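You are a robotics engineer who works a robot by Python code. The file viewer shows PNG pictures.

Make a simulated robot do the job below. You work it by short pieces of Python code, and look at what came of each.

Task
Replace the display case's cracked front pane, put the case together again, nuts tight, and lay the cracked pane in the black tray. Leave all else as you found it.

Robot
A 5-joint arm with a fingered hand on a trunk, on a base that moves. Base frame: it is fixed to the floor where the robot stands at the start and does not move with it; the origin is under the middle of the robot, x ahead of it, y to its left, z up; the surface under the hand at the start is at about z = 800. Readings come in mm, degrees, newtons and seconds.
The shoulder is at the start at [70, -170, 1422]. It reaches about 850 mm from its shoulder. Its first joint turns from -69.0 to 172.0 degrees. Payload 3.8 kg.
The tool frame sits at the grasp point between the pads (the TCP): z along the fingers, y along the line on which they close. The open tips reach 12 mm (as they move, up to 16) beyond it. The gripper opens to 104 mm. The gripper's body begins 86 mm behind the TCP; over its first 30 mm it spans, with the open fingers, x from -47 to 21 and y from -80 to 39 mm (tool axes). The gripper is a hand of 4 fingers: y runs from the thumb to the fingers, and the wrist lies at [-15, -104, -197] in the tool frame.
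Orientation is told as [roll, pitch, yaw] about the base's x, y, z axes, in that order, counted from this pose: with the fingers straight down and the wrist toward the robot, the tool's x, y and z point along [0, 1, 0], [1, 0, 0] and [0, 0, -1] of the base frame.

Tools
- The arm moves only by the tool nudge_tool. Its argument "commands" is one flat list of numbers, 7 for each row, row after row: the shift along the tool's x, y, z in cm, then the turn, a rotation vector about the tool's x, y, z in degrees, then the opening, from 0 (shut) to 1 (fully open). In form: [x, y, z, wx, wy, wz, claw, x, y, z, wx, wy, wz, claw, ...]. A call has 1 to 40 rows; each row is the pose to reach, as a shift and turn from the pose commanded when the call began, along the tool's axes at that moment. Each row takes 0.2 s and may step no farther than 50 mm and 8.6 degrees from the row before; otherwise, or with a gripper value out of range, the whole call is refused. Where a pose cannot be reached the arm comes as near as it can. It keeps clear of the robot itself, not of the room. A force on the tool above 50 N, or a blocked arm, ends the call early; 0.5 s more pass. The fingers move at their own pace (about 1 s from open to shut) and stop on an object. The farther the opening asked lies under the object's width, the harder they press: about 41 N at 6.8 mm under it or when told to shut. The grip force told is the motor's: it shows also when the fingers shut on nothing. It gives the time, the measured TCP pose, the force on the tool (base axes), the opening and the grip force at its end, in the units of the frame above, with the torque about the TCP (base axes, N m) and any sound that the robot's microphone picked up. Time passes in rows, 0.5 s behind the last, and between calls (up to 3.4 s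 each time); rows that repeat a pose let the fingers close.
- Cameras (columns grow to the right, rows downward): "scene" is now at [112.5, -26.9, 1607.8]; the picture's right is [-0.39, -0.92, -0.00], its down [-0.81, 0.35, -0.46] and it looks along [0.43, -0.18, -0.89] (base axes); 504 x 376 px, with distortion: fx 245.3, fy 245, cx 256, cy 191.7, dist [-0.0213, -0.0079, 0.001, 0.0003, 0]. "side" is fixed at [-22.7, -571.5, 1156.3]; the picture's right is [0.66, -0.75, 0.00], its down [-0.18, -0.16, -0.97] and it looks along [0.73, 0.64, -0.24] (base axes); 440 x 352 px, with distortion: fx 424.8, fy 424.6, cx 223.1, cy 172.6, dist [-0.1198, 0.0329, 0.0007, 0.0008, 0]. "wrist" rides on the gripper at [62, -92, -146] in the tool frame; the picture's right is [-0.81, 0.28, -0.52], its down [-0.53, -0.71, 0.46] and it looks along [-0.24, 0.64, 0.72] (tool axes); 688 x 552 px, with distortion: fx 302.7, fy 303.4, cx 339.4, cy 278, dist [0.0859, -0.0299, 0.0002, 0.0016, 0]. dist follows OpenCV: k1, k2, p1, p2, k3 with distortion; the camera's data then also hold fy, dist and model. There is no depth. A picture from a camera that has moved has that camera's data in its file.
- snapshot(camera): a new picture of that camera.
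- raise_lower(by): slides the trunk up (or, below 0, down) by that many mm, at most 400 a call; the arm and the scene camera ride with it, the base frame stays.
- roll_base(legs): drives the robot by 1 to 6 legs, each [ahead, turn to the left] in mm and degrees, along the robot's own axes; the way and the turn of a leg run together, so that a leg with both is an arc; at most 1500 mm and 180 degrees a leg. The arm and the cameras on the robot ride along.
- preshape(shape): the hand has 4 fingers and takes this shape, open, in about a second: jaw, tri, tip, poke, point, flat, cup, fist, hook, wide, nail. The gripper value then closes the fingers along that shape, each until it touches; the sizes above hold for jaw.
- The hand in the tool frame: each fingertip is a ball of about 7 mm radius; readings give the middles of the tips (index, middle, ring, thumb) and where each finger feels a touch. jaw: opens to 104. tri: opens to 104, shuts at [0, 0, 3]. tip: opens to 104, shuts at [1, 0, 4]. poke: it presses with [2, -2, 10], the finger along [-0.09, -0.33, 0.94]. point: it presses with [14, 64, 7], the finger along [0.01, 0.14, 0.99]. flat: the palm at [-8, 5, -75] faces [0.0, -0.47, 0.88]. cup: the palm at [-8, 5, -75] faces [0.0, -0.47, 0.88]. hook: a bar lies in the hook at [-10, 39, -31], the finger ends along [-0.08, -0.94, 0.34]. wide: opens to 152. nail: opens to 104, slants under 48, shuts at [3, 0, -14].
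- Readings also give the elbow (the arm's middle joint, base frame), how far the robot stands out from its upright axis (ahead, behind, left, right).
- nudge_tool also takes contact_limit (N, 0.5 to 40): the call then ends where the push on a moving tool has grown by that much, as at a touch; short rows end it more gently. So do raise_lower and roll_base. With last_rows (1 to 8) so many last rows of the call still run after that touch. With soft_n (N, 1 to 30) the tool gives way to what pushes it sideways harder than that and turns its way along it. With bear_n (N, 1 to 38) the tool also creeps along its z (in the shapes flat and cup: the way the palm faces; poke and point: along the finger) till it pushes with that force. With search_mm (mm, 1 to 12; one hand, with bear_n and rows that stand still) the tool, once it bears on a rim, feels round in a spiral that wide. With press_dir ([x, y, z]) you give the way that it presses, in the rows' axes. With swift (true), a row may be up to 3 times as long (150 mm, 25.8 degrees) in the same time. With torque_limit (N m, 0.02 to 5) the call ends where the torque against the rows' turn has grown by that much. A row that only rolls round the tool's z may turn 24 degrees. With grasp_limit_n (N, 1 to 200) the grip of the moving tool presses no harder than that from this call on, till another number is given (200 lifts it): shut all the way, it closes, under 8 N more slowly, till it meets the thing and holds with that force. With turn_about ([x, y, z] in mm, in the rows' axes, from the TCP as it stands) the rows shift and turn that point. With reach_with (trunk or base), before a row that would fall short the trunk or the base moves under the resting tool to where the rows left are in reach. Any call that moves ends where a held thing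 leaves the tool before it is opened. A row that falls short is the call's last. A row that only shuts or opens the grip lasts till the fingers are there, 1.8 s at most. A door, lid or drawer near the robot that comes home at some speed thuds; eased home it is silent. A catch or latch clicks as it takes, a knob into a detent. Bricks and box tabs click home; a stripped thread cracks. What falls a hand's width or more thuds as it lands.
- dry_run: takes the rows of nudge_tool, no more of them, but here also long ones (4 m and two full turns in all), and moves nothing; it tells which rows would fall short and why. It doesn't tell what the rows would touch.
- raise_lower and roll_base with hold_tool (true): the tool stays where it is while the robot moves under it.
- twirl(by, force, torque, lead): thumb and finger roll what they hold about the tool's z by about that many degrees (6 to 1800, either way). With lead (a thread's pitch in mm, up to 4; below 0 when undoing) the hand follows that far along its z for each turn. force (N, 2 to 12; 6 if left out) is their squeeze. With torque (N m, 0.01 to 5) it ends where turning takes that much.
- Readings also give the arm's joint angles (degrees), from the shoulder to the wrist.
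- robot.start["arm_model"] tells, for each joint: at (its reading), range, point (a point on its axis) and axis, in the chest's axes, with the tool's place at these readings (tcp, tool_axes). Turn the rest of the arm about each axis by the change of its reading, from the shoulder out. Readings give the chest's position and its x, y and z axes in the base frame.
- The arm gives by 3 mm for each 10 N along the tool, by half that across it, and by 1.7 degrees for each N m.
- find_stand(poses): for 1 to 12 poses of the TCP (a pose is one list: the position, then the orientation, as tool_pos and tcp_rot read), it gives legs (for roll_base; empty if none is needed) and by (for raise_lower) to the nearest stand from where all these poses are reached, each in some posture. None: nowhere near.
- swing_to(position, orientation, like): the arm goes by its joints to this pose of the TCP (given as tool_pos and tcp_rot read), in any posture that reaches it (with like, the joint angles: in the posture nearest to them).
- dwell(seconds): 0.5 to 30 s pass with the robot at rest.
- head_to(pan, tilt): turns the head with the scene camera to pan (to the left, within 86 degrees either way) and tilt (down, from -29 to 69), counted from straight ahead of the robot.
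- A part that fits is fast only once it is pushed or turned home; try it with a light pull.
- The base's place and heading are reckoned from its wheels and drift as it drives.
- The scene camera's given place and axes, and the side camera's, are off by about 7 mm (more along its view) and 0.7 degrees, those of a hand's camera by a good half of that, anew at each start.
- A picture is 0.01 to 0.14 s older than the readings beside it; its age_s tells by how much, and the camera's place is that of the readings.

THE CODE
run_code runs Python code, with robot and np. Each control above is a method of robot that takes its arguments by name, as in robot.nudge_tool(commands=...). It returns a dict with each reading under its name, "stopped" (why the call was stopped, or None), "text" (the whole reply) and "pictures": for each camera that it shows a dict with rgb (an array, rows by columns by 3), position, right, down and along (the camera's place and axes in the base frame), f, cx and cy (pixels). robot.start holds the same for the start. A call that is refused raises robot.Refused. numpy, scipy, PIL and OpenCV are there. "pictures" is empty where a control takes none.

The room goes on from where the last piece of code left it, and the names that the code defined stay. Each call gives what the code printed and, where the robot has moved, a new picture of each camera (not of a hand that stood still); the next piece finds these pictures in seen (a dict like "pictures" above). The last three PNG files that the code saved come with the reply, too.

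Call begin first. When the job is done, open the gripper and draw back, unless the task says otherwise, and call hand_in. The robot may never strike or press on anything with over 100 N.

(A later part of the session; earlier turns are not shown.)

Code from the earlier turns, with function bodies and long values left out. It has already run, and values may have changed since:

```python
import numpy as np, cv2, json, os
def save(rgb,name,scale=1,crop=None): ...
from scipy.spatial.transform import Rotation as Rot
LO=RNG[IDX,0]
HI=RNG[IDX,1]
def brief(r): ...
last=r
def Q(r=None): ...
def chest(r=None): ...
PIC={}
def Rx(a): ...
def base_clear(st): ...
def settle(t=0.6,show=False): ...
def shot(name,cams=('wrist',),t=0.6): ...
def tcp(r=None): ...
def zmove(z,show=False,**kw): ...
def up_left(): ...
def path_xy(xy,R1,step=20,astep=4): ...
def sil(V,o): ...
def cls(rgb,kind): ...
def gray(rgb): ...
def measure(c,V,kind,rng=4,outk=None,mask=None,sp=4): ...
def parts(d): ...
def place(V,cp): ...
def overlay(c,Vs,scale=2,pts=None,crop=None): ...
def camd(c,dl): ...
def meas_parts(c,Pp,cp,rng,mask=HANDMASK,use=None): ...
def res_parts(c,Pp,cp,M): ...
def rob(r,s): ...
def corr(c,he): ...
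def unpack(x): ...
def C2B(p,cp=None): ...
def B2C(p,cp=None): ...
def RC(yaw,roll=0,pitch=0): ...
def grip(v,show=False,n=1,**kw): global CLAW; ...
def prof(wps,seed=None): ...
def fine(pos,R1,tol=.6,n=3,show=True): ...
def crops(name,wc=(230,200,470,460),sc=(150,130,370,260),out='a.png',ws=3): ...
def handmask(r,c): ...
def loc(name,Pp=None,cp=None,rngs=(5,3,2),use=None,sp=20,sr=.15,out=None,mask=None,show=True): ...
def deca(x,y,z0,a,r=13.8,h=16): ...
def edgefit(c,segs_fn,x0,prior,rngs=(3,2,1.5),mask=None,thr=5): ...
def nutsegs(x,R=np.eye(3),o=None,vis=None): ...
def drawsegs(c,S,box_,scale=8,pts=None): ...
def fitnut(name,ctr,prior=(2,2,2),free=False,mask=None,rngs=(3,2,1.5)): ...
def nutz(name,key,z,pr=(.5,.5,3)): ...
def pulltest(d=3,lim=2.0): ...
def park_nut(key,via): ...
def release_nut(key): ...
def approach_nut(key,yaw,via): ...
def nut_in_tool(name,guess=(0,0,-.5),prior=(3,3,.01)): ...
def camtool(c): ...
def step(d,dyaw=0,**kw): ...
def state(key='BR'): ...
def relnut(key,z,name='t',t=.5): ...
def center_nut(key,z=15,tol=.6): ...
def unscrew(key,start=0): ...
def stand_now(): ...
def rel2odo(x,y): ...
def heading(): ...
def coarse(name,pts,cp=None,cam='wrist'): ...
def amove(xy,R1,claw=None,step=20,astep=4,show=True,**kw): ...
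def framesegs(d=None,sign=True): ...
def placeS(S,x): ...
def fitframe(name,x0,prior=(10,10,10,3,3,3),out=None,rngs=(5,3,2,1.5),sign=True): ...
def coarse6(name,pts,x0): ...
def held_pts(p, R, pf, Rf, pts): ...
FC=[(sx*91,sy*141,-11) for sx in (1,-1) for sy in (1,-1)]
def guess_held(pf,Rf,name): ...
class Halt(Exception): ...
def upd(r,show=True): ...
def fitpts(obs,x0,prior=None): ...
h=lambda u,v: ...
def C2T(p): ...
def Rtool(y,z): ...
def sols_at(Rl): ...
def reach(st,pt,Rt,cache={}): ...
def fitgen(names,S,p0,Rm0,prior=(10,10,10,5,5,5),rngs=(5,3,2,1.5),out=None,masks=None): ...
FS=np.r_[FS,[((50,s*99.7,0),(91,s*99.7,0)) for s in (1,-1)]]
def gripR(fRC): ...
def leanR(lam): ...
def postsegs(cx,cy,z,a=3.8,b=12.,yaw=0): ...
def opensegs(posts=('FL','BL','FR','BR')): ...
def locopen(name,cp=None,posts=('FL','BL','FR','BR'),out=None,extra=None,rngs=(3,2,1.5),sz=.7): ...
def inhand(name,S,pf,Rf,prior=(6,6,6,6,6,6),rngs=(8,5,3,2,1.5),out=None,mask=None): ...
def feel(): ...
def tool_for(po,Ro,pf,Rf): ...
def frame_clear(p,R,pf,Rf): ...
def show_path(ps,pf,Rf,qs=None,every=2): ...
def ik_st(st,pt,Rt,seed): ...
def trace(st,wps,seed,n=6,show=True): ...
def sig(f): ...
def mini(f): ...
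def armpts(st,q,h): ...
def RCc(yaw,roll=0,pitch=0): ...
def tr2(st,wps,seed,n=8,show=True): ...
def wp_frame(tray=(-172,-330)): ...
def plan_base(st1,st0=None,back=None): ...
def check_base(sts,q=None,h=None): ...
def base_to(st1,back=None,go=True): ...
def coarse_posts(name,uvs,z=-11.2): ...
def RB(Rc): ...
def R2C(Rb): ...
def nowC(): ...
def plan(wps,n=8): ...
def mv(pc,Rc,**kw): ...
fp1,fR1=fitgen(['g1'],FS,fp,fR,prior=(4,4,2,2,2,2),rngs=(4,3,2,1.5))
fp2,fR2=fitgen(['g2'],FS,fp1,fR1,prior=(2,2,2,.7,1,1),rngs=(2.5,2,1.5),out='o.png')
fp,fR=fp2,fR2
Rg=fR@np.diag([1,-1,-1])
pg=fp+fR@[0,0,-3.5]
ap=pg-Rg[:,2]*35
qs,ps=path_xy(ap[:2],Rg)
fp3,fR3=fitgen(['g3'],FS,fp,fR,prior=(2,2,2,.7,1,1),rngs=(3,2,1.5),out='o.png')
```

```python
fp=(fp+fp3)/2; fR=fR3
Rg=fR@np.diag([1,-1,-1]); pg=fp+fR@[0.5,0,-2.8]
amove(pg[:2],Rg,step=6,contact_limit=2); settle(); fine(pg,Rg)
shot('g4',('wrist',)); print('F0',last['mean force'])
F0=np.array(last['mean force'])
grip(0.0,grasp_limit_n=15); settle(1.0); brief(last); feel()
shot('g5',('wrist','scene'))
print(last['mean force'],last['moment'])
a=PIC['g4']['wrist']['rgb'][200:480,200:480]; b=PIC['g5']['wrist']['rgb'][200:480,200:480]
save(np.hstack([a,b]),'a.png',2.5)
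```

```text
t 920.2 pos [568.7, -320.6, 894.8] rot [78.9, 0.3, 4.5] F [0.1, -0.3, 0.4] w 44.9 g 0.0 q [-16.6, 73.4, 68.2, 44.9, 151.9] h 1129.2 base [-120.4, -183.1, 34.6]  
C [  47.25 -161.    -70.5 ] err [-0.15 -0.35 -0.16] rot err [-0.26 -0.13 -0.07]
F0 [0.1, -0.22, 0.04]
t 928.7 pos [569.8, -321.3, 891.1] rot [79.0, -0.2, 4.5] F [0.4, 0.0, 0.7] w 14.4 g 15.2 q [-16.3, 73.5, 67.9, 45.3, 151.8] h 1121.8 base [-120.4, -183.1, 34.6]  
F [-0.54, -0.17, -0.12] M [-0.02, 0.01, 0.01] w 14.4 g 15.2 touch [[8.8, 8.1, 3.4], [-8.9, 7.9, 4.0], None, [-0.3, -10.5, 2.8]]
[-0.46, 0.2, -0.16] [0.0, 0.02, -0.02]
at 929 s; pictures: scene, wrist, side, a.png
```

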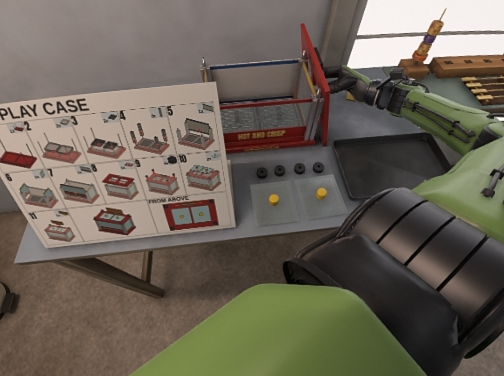

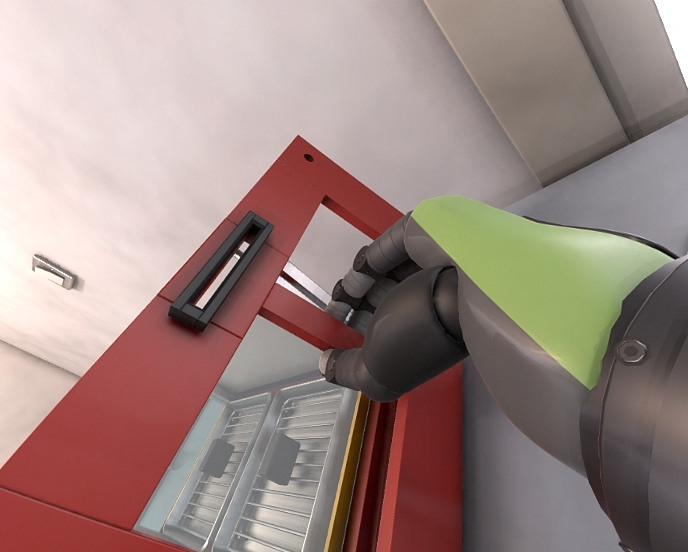

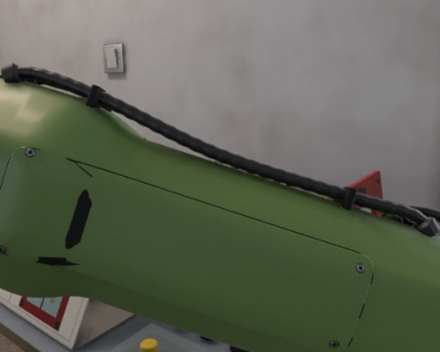

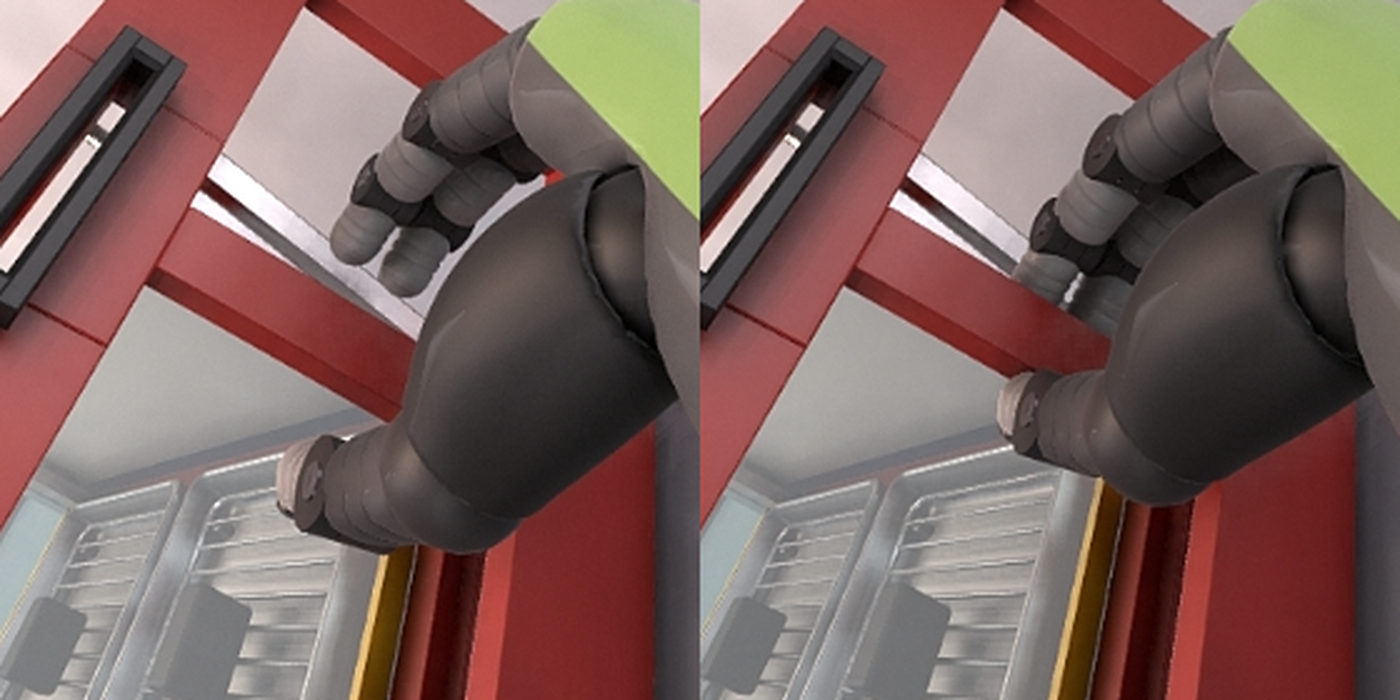

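```python
pf=fR.T@(tcp()[0]-fp); Rf=fR.T@tcp()[1]
pf,Rf,po,Ro=inhand('g5',FS,pf,Rf,prior=(2,2,2,1,1,1),rngs=(3,2,1.5))
upd(robot.raise_lower(by=12,contact_limit=6),False); settle(1.0); feel()
shot('g6',('wrist',),t=1.5); print(last['mean force'],last['moment']); feel()
pf,Rf,po,Ro=inhand('g6',FS,pf,Rf,prior=(2,2,2,3,3,3),rngs=(5,3,2,1.5),out='o.png')
```

```text
g5 med 0.24 250 TCP in obj [-0.74 -0.12 -2.64] turn in tool axes [ 0.25 -0.16 -0.05]
F [0.25, 0.14, -2.06] M [-0.03, -0.01, 0.0] w 14.3 g 14.5 touch [[8.6, 8.2, 2.6], [-8.0, 7.8, 4.3], None, [0.2, -10.1, 2.8]]
[-0.17, 0.06, -2.28] [-0.02, -0.01, -0.03]
F [-0.17, 0.06, -2.28] M [-0.02, -0.01, -0.03] w 14.3 g 14.5 touch [[8.4, 8.0, 4.0], [-7.3, 6.9, 2.9], None, [2.2, -9.4, 3.2]]
g6 med 0.23 245 TCP in obj [-1.37 -1.33 -2.75] turn in tool axes [-1.26 -0.45  4.29]
at 933 s; pictures: scene, wrist, side, o.png
```

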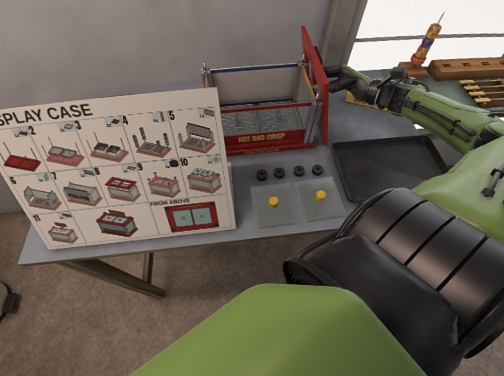

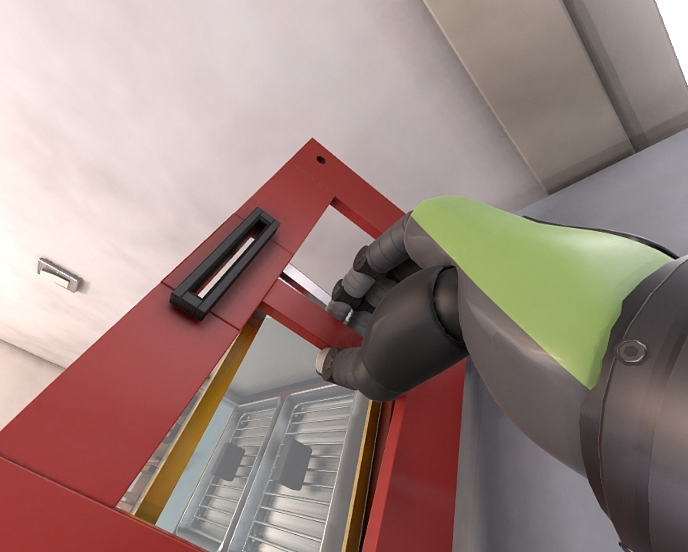

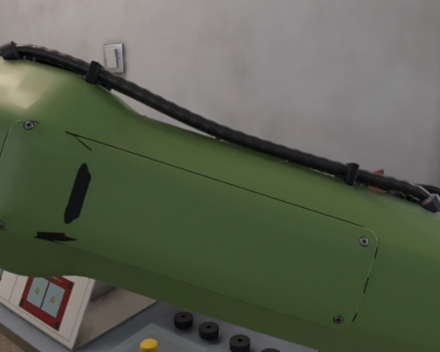

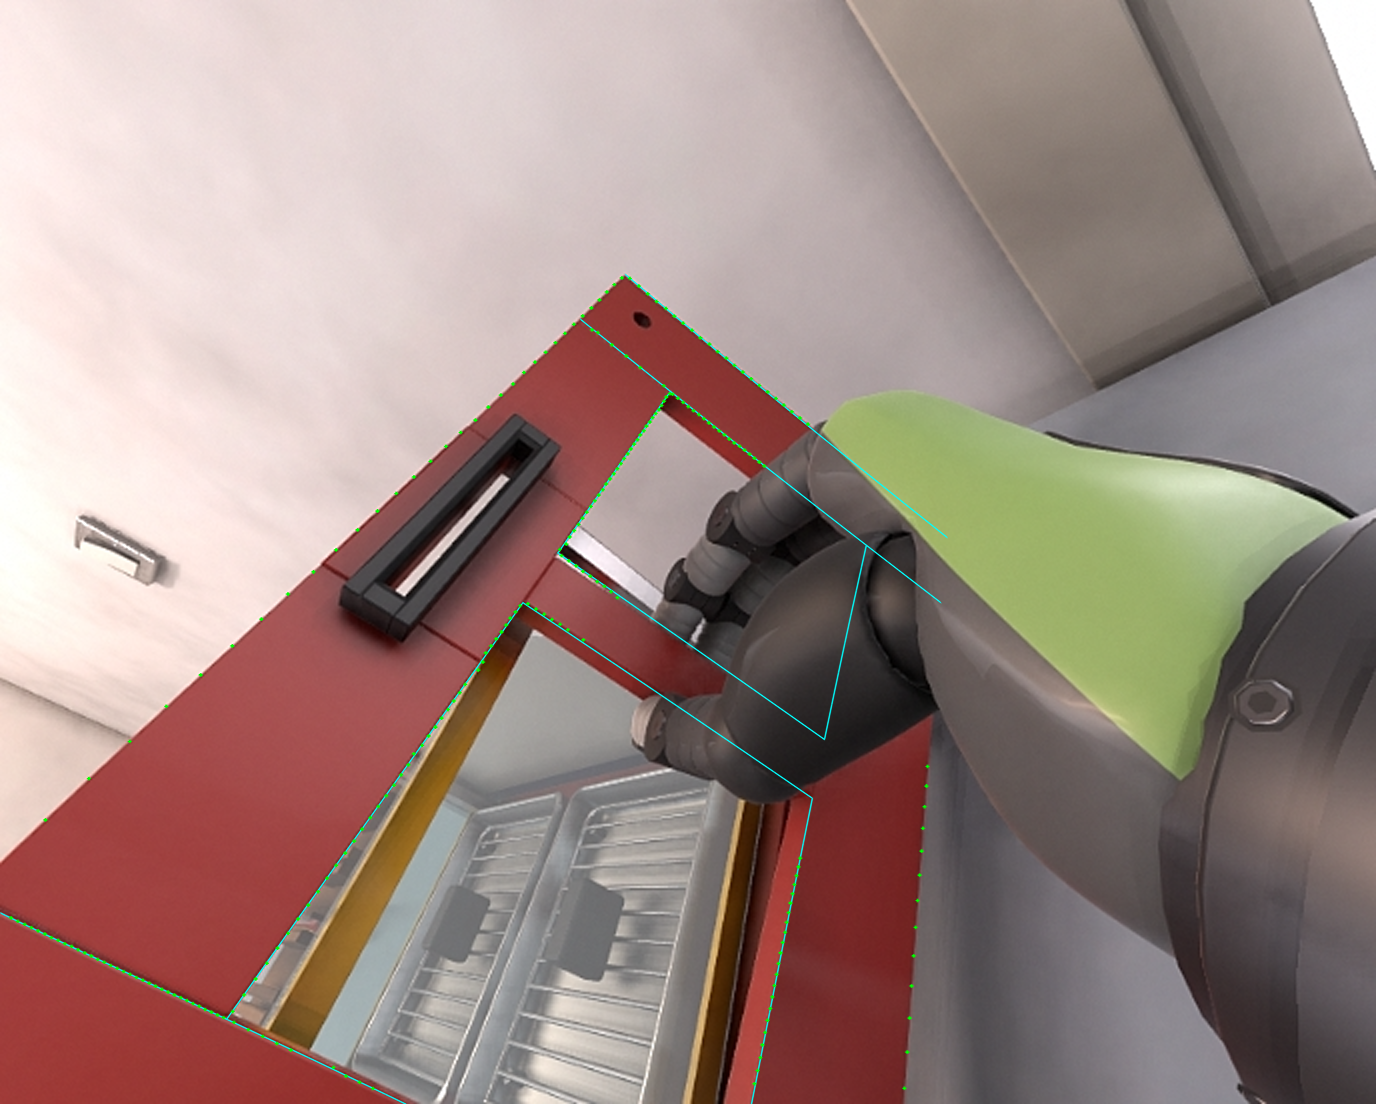

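```python
def chk_frame(name,t=1.0,out='o.png',pr=(2,2,2,3,3,3)):
    global pf,Rf
    shot(name,('wrist',),t=t); feel()
    pf,Rf,po,Ro=inhand(name,FS,pf,Rf,prior=pr,rngs=(5,3,2,1.5),out=out)
    print('  tool rel nominal',Rot.from_matrix(np.diag([1,-1,-1])@Rf).as_rotvec(degrees=True),'corners z',B2C(held_pts(*tcp(),pf,Rf,FC))[:,2].round(1), 'clear',round(frame_clear(*tcp(),pf,Rf),1))
chk_frame('g7')
upd(robot.raise_lower(by=8,contact_limit=6),False); settle(1.0)
chk_frame('g8',2.0)
```

```text
F [-0.05, -0.19, -2.36] M [-0.02, 0.02, 0.0] w 14.5 g 14.8 touch [[9.8, 8.0, 4.7], [-9.8, 7.0, 3.1], None, [0.5, -10.6, 2.9]]
g7 med 0.23 252 TCP in obj [-0.65 -1.18 -2.8 ] turn in tool axes [ 0.06 -0.36 -0.09]
  tool rel nominal [ 1.07  0.7  -4.28] corners z [  39.2   18.1 -138.5 -159.5] clear 1.6
F [0.03, -0.01, -2.21] M [0.01, 0.01, 0.0] w 14.4 g 15.2 touch [[9.4, 7.2, 3.7], [-9.8, 7.2, 3.7], None, [-0.2, -10.2, 3.0]]
g8 med 0.24 255 TCP in obj [-0.17 -0.35 -2.69] turn in tool axes [ 0.44  0.6  -2.64]
  tool rel nominal [ 0.63  0.09 -1.65] corners z [  40.9   32.1 -137.6 -146.5] clear 5.0
at 938 s; pictures: scene, wrist, side, o.png
```

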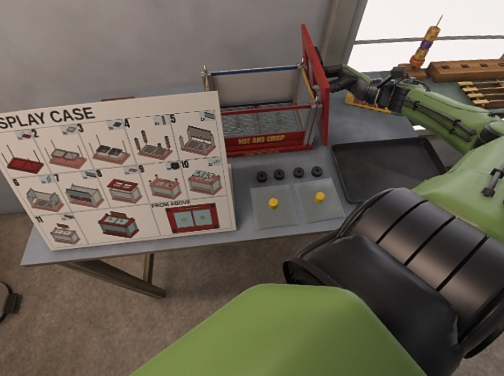

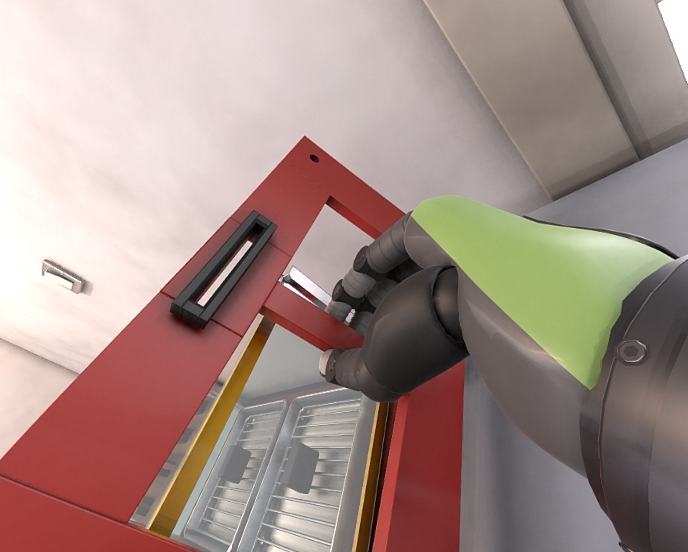

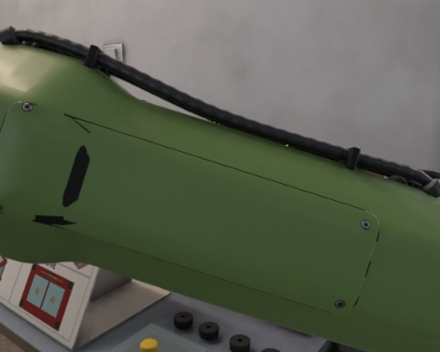

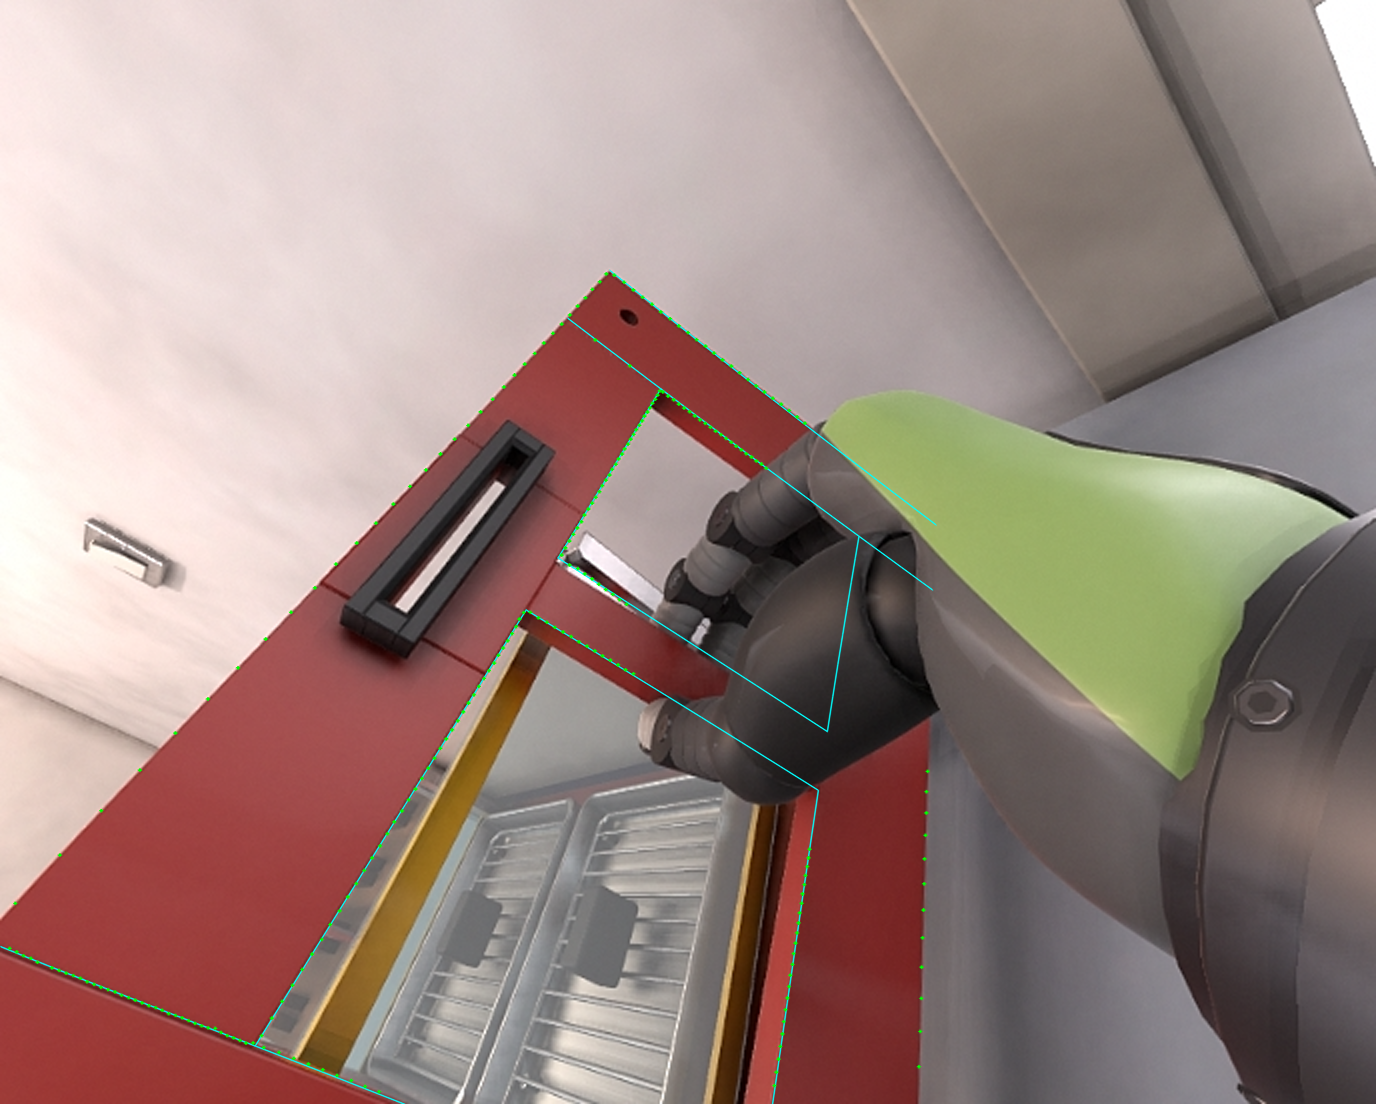

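```python
upd(robot.raise_lower(by=15,contact_limit=6),False); settle(0.6)
R_=tcp()[1]
qs,ps=path_xy(C2B([45,-245,0])[:2],R_,10,2); show_path(ps,pf,Rf,qs)
amove(C2B([45,-245,0])[:2],R_,step=8,astep=2,contact_limit=3); settle()
chk_frame('g9')
for tgt_,Rc_ in (((25,-275),Rx(60)@RCc(0)),):
    qs,ps=path_xy(C2B([*tgt_,0])[:2],RB(Rc_),10,2); show_path(ps,pf,Rf,qs)
```

```text
[  47. -161.  -35.] low -131 clear 7 [-16.  74.  68.  45. 152.]
[  46. -180.  -35.] low -130 clear 26 [-16.  74.  64.  49. 153.]
[  46. -198.  -32.] low -127 clear 45 [-16.  74.  60.  53. 153.]
[  46. -217.  -25.] low -120 clear 64 [-16.  75.  57.  57. 154.]
[  45. -236.  -15.] low -110 clear 84 [-15.  76.  53.  60. 155.]
[  45. -245.   -9.] low -104 clear 95 [-15.  77.  51.  62. 156.]
t 944.6 pos [576.9, -404.3, 952.6] rot [79.1, 0.3, 4.7] F [-0.2, -0.5, -1.6] w 14.6 g 14.4 q [-15.2, 76.8, 50.7, 62.3, 155.6] h 1156.4 base [-120.4, -183.1, 34.6]  
F [0.11, -0.09, -1.95] M [-0.01, 0.0, -0.01] w 14.9 g 14.9 touch [[8.0, 7.8, 2.9], [-7.7, 7.2, 2.8], None, [1.3, -10.6, 3.0]]
g9 med 0.21 257 TCP in obj [-0.46 -1.12 -3.07] turn in tool axes [-1.   -0.92  1.08]
  tool rel nominal [ 1.64  1.   -2.72] corners z [  84.7   71.7  -93.2 -106.2] clear 92.4
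[  45. -246.  -10.] low -106 clear 93 [-15.  77.  51.  62. 156.]
[  41. -252.  -21.] low -116 clear 95 [-18.  78.  51.  62. 153.]
[  37. -257.  -33.] low -126 clear 94 [-20.  79.  51.  61. 151.]
[  33. -263.  -46.] low -137 clear 90 [-23.  80.  51.  60. 148.]
[  29. -269.  -59.] low -148 clear 84 [-25.  81.  51.  58. 146.]
[  25. -275.  -74.] low -159 clear 80 [-28.  81.  52.  57. 143.]
at 946 s; pictures: scene, wrist, side, o.png
```

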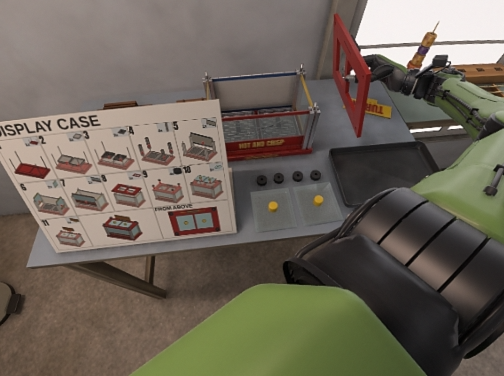

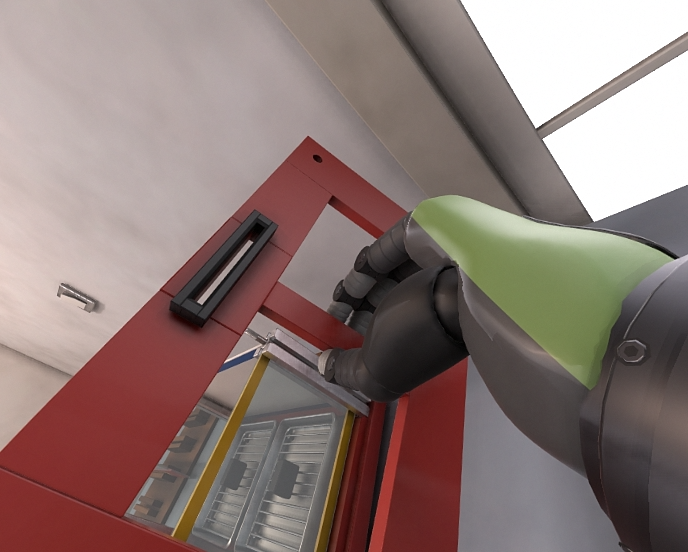

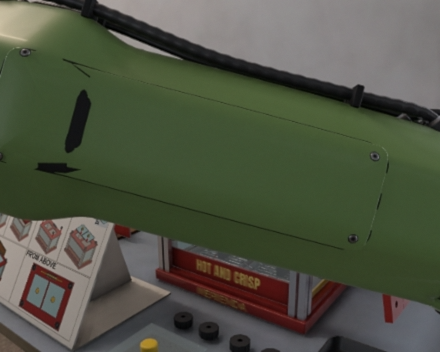

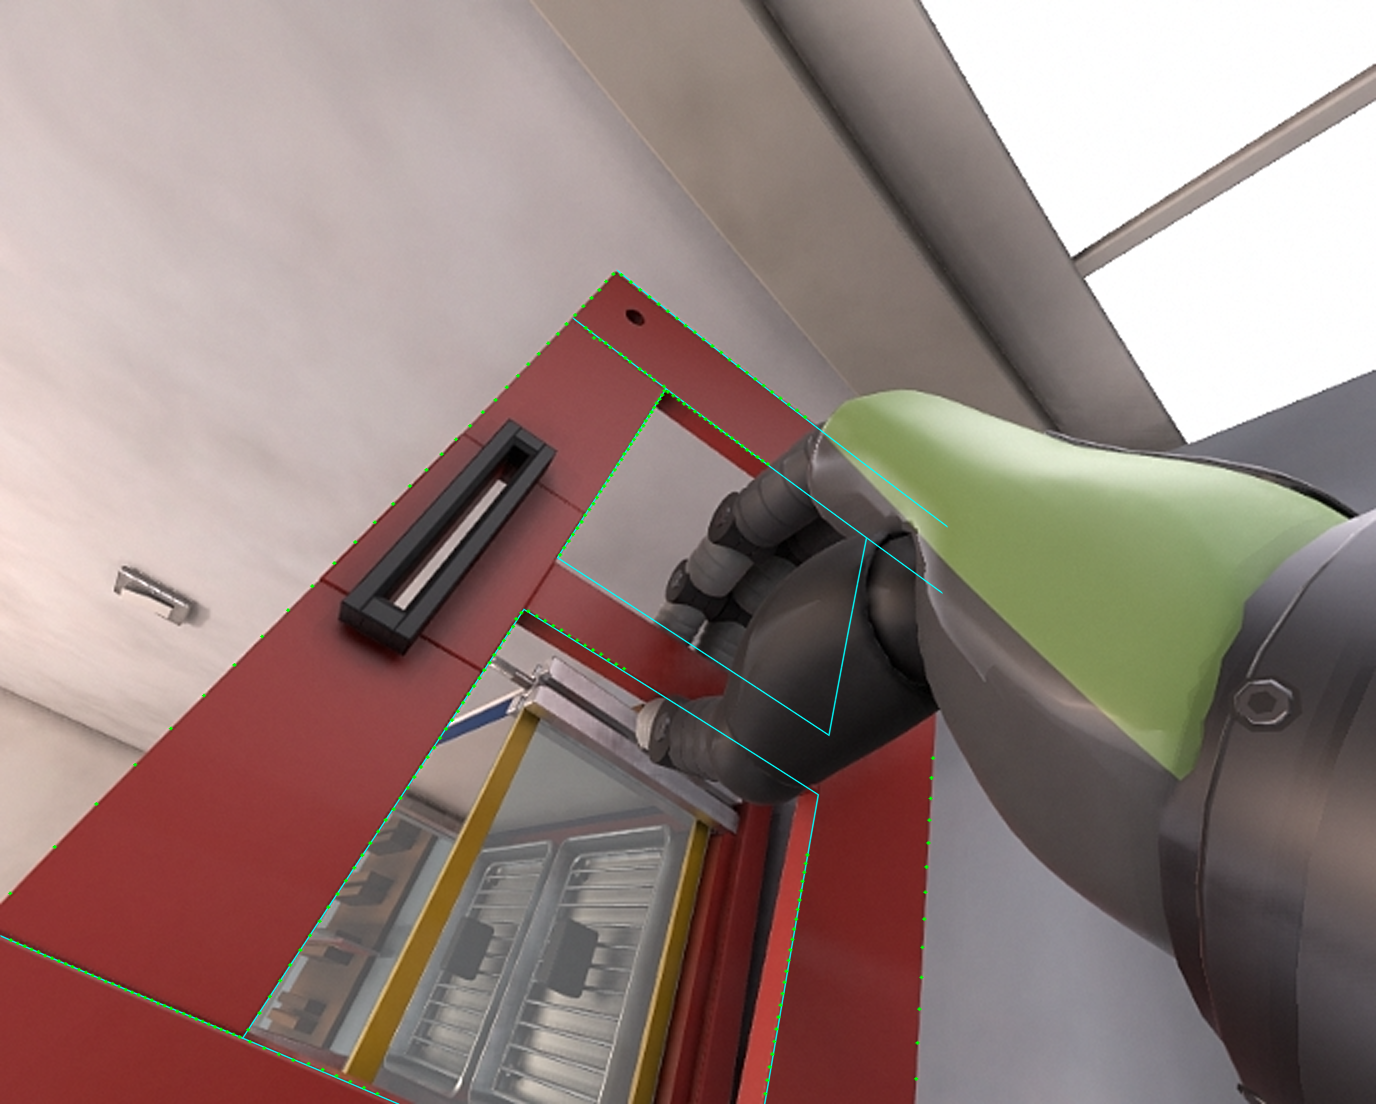

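```python
def carry(xy,Rc,low,pts=None,step=8,astep=2,lim=4,minclear=20):
    pts=FC if pts is None else pts
    tg=C2B([xy[0],xy[1],0])[:2]
    qs,ps=path_xy(tg,RB(Rc),step,astep)
    lo=min(B2C(held_pts(p,R,pf,Rf,pts))[:,2].min() for p,R in ps)
    need=low-lo
    if need>up_left(): raise RuntimeError(f'need {need} left {up_left()}')
    dz=max(need,0)
    if pts is FC:
        cl=min(frame_clear(p+[0,0,dz],R,pf,Rf) for p,R in ps); assert cl>minclear,cl
    if need>0.5: upd(robot.raise_lower(by=float(need),contact_limit=lim),False); settle(0.5)
    r=amove(tg,RB(Rc),step=step,astep=astep,show=False,contact_limit=lim); 
    if r['stopped']: brief(r); raise Halt(r['stopped'])
    settle(0.6); p,R=nowC(); print('at',p.round(1),'q',Q().round(),'h',round(chest()[0][2]),'F',last['mean force'],'w',last['width'])
carry((25,-275),Rx(60)@RCc(0),-115); chk_frame('g10',0.5)
carry((0,-290),Rx(40)@RCc(0),-115); chk_frame('g11',0.5)
```

```text
at [  25.2 -275.2  -31.2] q [-28.  81.  52.  57. 143.] h 1198 F [0.08, -0.27, -2.17] w 13.2
F [0.11, 0.26, -1.95] M [0.0, 0.01, 0.0] w 13.2 g 15.0 touch [[8.0, 7.3, 4.1], [-7.8, 8.0, 2.6], None, [0.1, -10.2, 3.0]]
g10 med 0.21 264 TCP in obj [-0.11 -0.8  -2.33] turn in tool axes [-0.51 -1.1  -0.57]
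  tool rel nominal [ 2.18  2.08 -2.14] corners z [  43.2   40.5 -111.7 -114.3] clear 94.1
at [  -2.4 -291.3  -54.1] q [-40.  82.  61.  38. 129.] h 1274 F [0.06, -0.3, -2.25] w 14.7
F [-0.22, -0.07, -2.21] M [0.0, 0.0, 0.01] w 14.7 g 15.1 touch [[8.5, 7.7, 2.7], [-8.2, 8.2, 3.0], None, [0.6, -10.3, 3.0]]
g11 med 0.16 250 TCP in obj [-0.28 -0.66 -2.9 ] turn in tool axes [ 1.99  1.28 -0.18]
  tool rel nominal [ 0.16  0.84 -1.96] corners z [   0.3   -6.2 -114.1 -120.6] clear 76.5
at 966 s; pictures: scene, wrist, side, o.png
```

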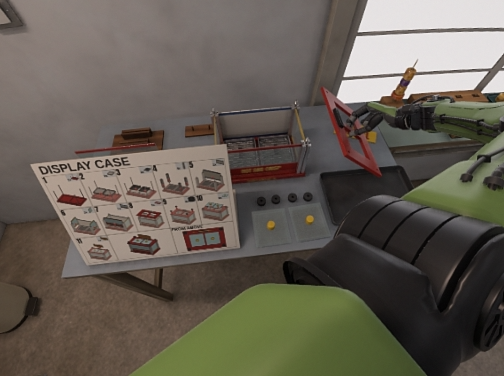

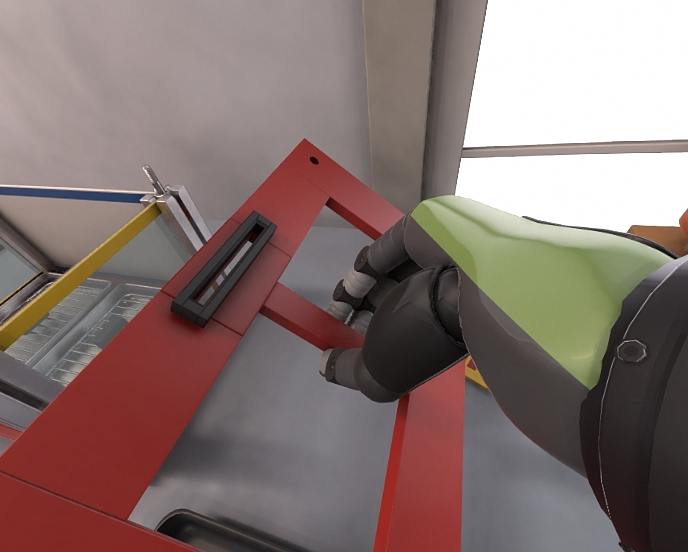

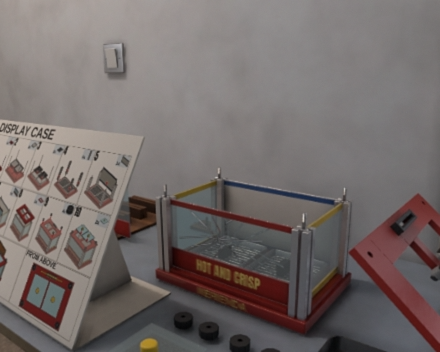

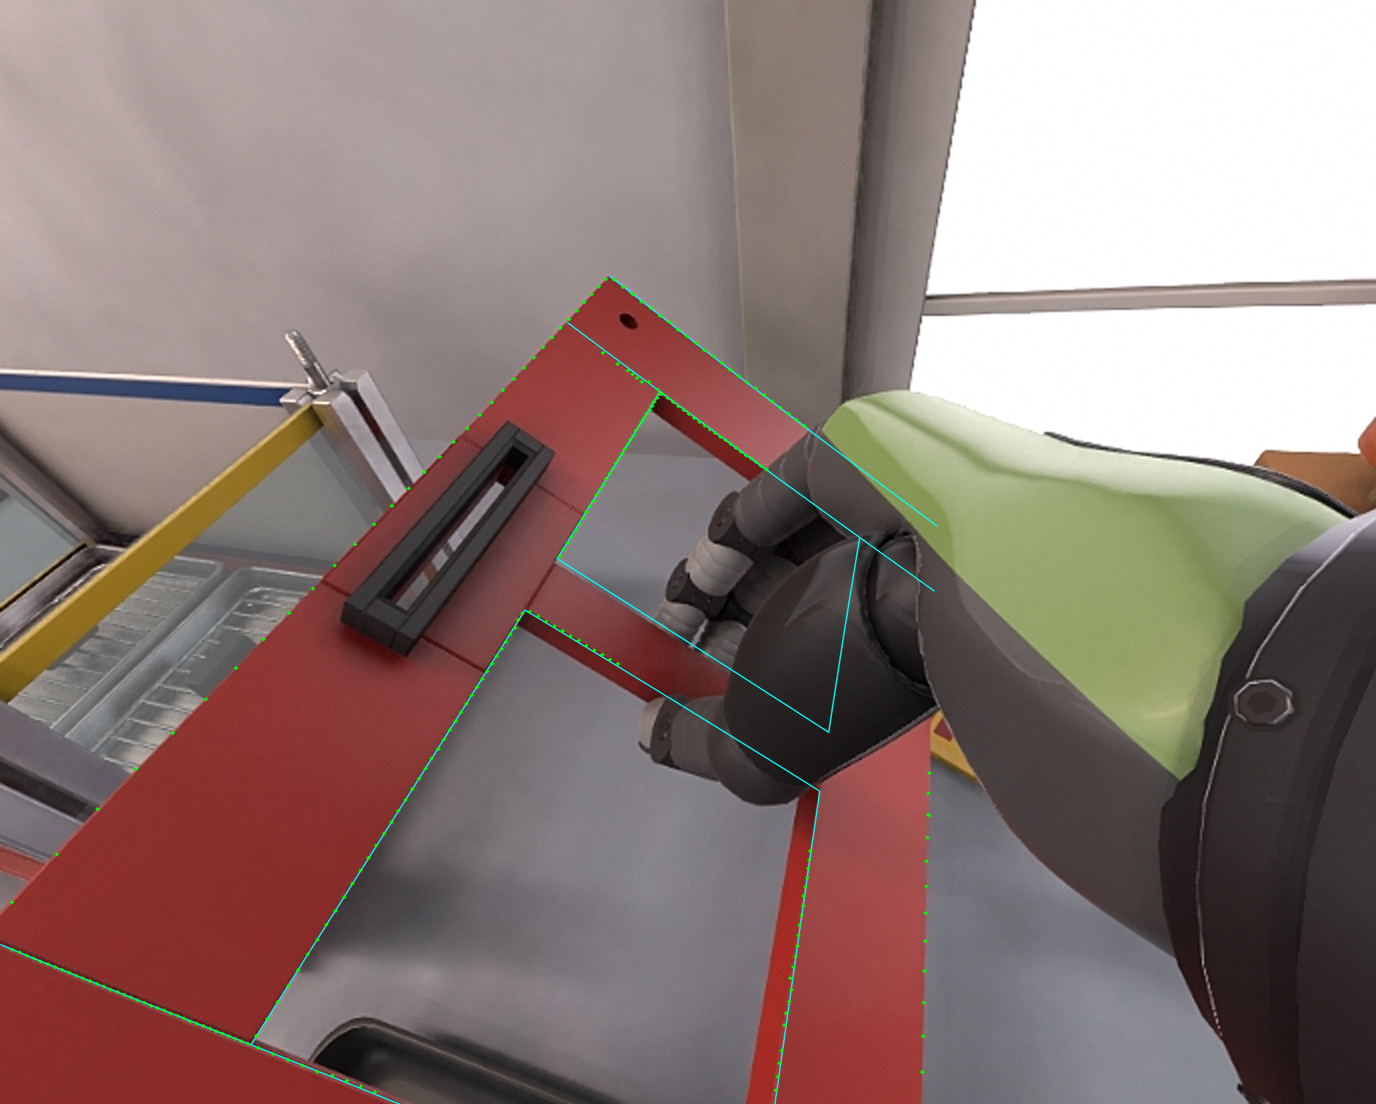

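```python
carry((-50,-320),Rx(15)@RCc(0),-112); chk_frame('g12',0.5)
carry((-110,-325),RCc(0),-112); chk_frame('g13',0.5)
def best_at(st,pc,Rc,seeds):
    best=None
    for s in seeds:
        q,hh=ik_st(st,C2T(pc),Rc,s)
        if q is None: continue
        q=(q+180)%360-180
        mg=np.minimum(q-LO,HI-q).min()
        if best is None or (mg if hh<1485 else -99)>(best[0] if best[1]<1485 else -99): best=(mg,hh,q)
    return best
SE=[[-52,100,88,9,91],[-42,52,76,-8,74],[-52,75,85,-13,98],[-55,130,60,40,90],[-30,30,40,30,60]]
for st in ([-146,-423,59],[-160,-520,70],[-150,-600,75],[-150,-680,80],[-200,-600,70],[-200,-700,75],[-200,-750,80]):
    b=best_at(st,(0,0,25),RCc(90),SE)
    print(st,round(base_clear(np.array(st,float))),'case',None if b is None else (round(b[0]),round(b[1])),end=' | ')
    for yw in (110,120,130,140,150,160):
        b=best_at(st,(-175,-320,-115),RCc(yw),SE); print(yw,None if b is None else (round(b[0]),round(b[1])),end=' ')
    print()
for st in ([-143,-181,29],[-143,-181,15],[-143,-181,0],[-143,-181,-15],[-143,-100,0],[-143,-100,-15],[-100,-50,-15],[-100,0,-30]):
    print(st,round(base_clear(np.array(st,float))),end=' | ')
    for yw in (0,-15,-30,-45,-60,-75):
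        b=best_at(st,(-175,-320,-115),RCc(yw),SE); print(yw,None if b is None else (round(b[0]),round(b[1])),end=' ')
    print()
```

```text
at [ -51.1 -319.4  -82.8] q [-50.  81.  75.   8. 112.] h 1340 F [0.21, 0.11, -2.16] w 13.9
F [-0.39, -0.08, -1.99] M [-0.03, 0.01, -0.01] w 13.9 g 15.1 touch [[8.3, 7.9, 4.2], [-8.1, 8.5, 2.8], None, [0.2, -10.1, 3.5]]
g12 med 0.16 252 TCP in obj [-0.41 -0.75 -2.54] turn in tool axes [-0.26 -1.27  0.51]
  tool rel nominal [ 0.44  2.11 -2.46] corners z [ -70.3  -71.6 -110.3 -111.5] clear 90.0
at [-111.8 -323.9 -101.8] q [-50.  71.  86. -15.  94.] h 1376 F [-0.28, 0.43, -2.18] w 14.1
F [0.31, -0.16, -2.01] M [-0.02, -0.01, -0.02] w 14.1 g 14.6 touch [[8.4, 8.4, 3.0], [-8.4, 7.7, 2.5], None, [-0.6, -9.7, 3.4]]
g13 med 0.23 249 TCP in obj [-0.19 -0.33 -1.98] turn in tool axes [-0.1   0.66 -0.69]
  tool rel nominal [ 0.54  1.44 -1.77] corners z [-115.5 -110.3 -111.3 -106.1] clear 96.9
[-146, -423, 59] 72 case (19, 1292) | 110 (-6, 1369) 120 (-9, 1360) 130 (-13, 1353) 140 (-16, 1349) 150 (-19, 1349) 160 (-23, 1352) 
[-160, -520, 70] 44 case (17, 1293) | 110 (-3, 1381) 120 (-6, 1369) 130 (-9, 1360) 140 (-12, 1353) 150 (-15, 1349) 160 (-18, 1348) 
[-150, -600, 75] 13 case (17, 1261) | 110 (0, 1378) 120 (-2, 1367) 130 (-5, 1358) 140 (-8, 1350) 150 (-11, 1345) 160 (-14, 1343) 
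[-150, -680, 80] 6 case (17, 1204) | 110 (4, 1369) 120 (1, 1358) 130 (-1, 1349) 140 (-4, 1341) 150 (-7, 1335) 160 (-9, 1332) 
[-200, -600, 70] 54 case None | 110 (2, 1351) 120 (0, 1341) 130 (-3, 1332) 140 (-6, 1326) 150 (-9, 1321) 160 (-12, 1321) 
[-200, -700, 75] 50 case None | 110 (6, 1330) 120 (4, 1321) 130 (2, 1312) 140 (0, 1304) 150 (-3, 1298) 160 (-6, 1296) 
[-200, -750, 80] 50 case None | 110 (8, 1328) 120 (6, 1319) 130 (4, 1309) 140 (1, 1300) 150 (-1, 1293) 160 (-4, 1288) 
[-143, -181, 29] 107 | 0 (23, 1434) -15 (44, 1552) -30 (-37, 1537) -45 (32, 1441) -60 None -75 None 
[-143, -181, 15] 133 | 0 (13, 1306) -15 (8, 1293) -30 (-9, 1309) -45 None -60 None -75 (24, 1356) 
[-143, -181, 0] 168 | 0 (13, 1208) -15 (4, 1232) -30 None -45 None -60 None -75 None 
[-143, -181, -15] 144 | 0 (-6, 1044) -15 (-13, 1146) -30 None -45 None -60 None -75 None 
[-143, -100, 0] 168 | 0 (13, 1227) -15 (7, 1240) -30 (-6, 1282) -45 None -60 None -75 None 
[-143, -100, -15] 144 | 0 (6, 1085) -15 (1, 1147) -30 (-10, 1273) -45 None -60 None -75 None 
[-100, -50, -15] 86 | 0 (18, 1139) -15 (13, 1171) -30 (1, 1229) -45 None -60 None -75 None 
[-100, 0, -30] 76 | 0 None -15 None -30 (-14, 1096) -45 (-77, 1388) -60 None -75 None
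at 985 s; pictures: scene, wrist, side, o.png
```

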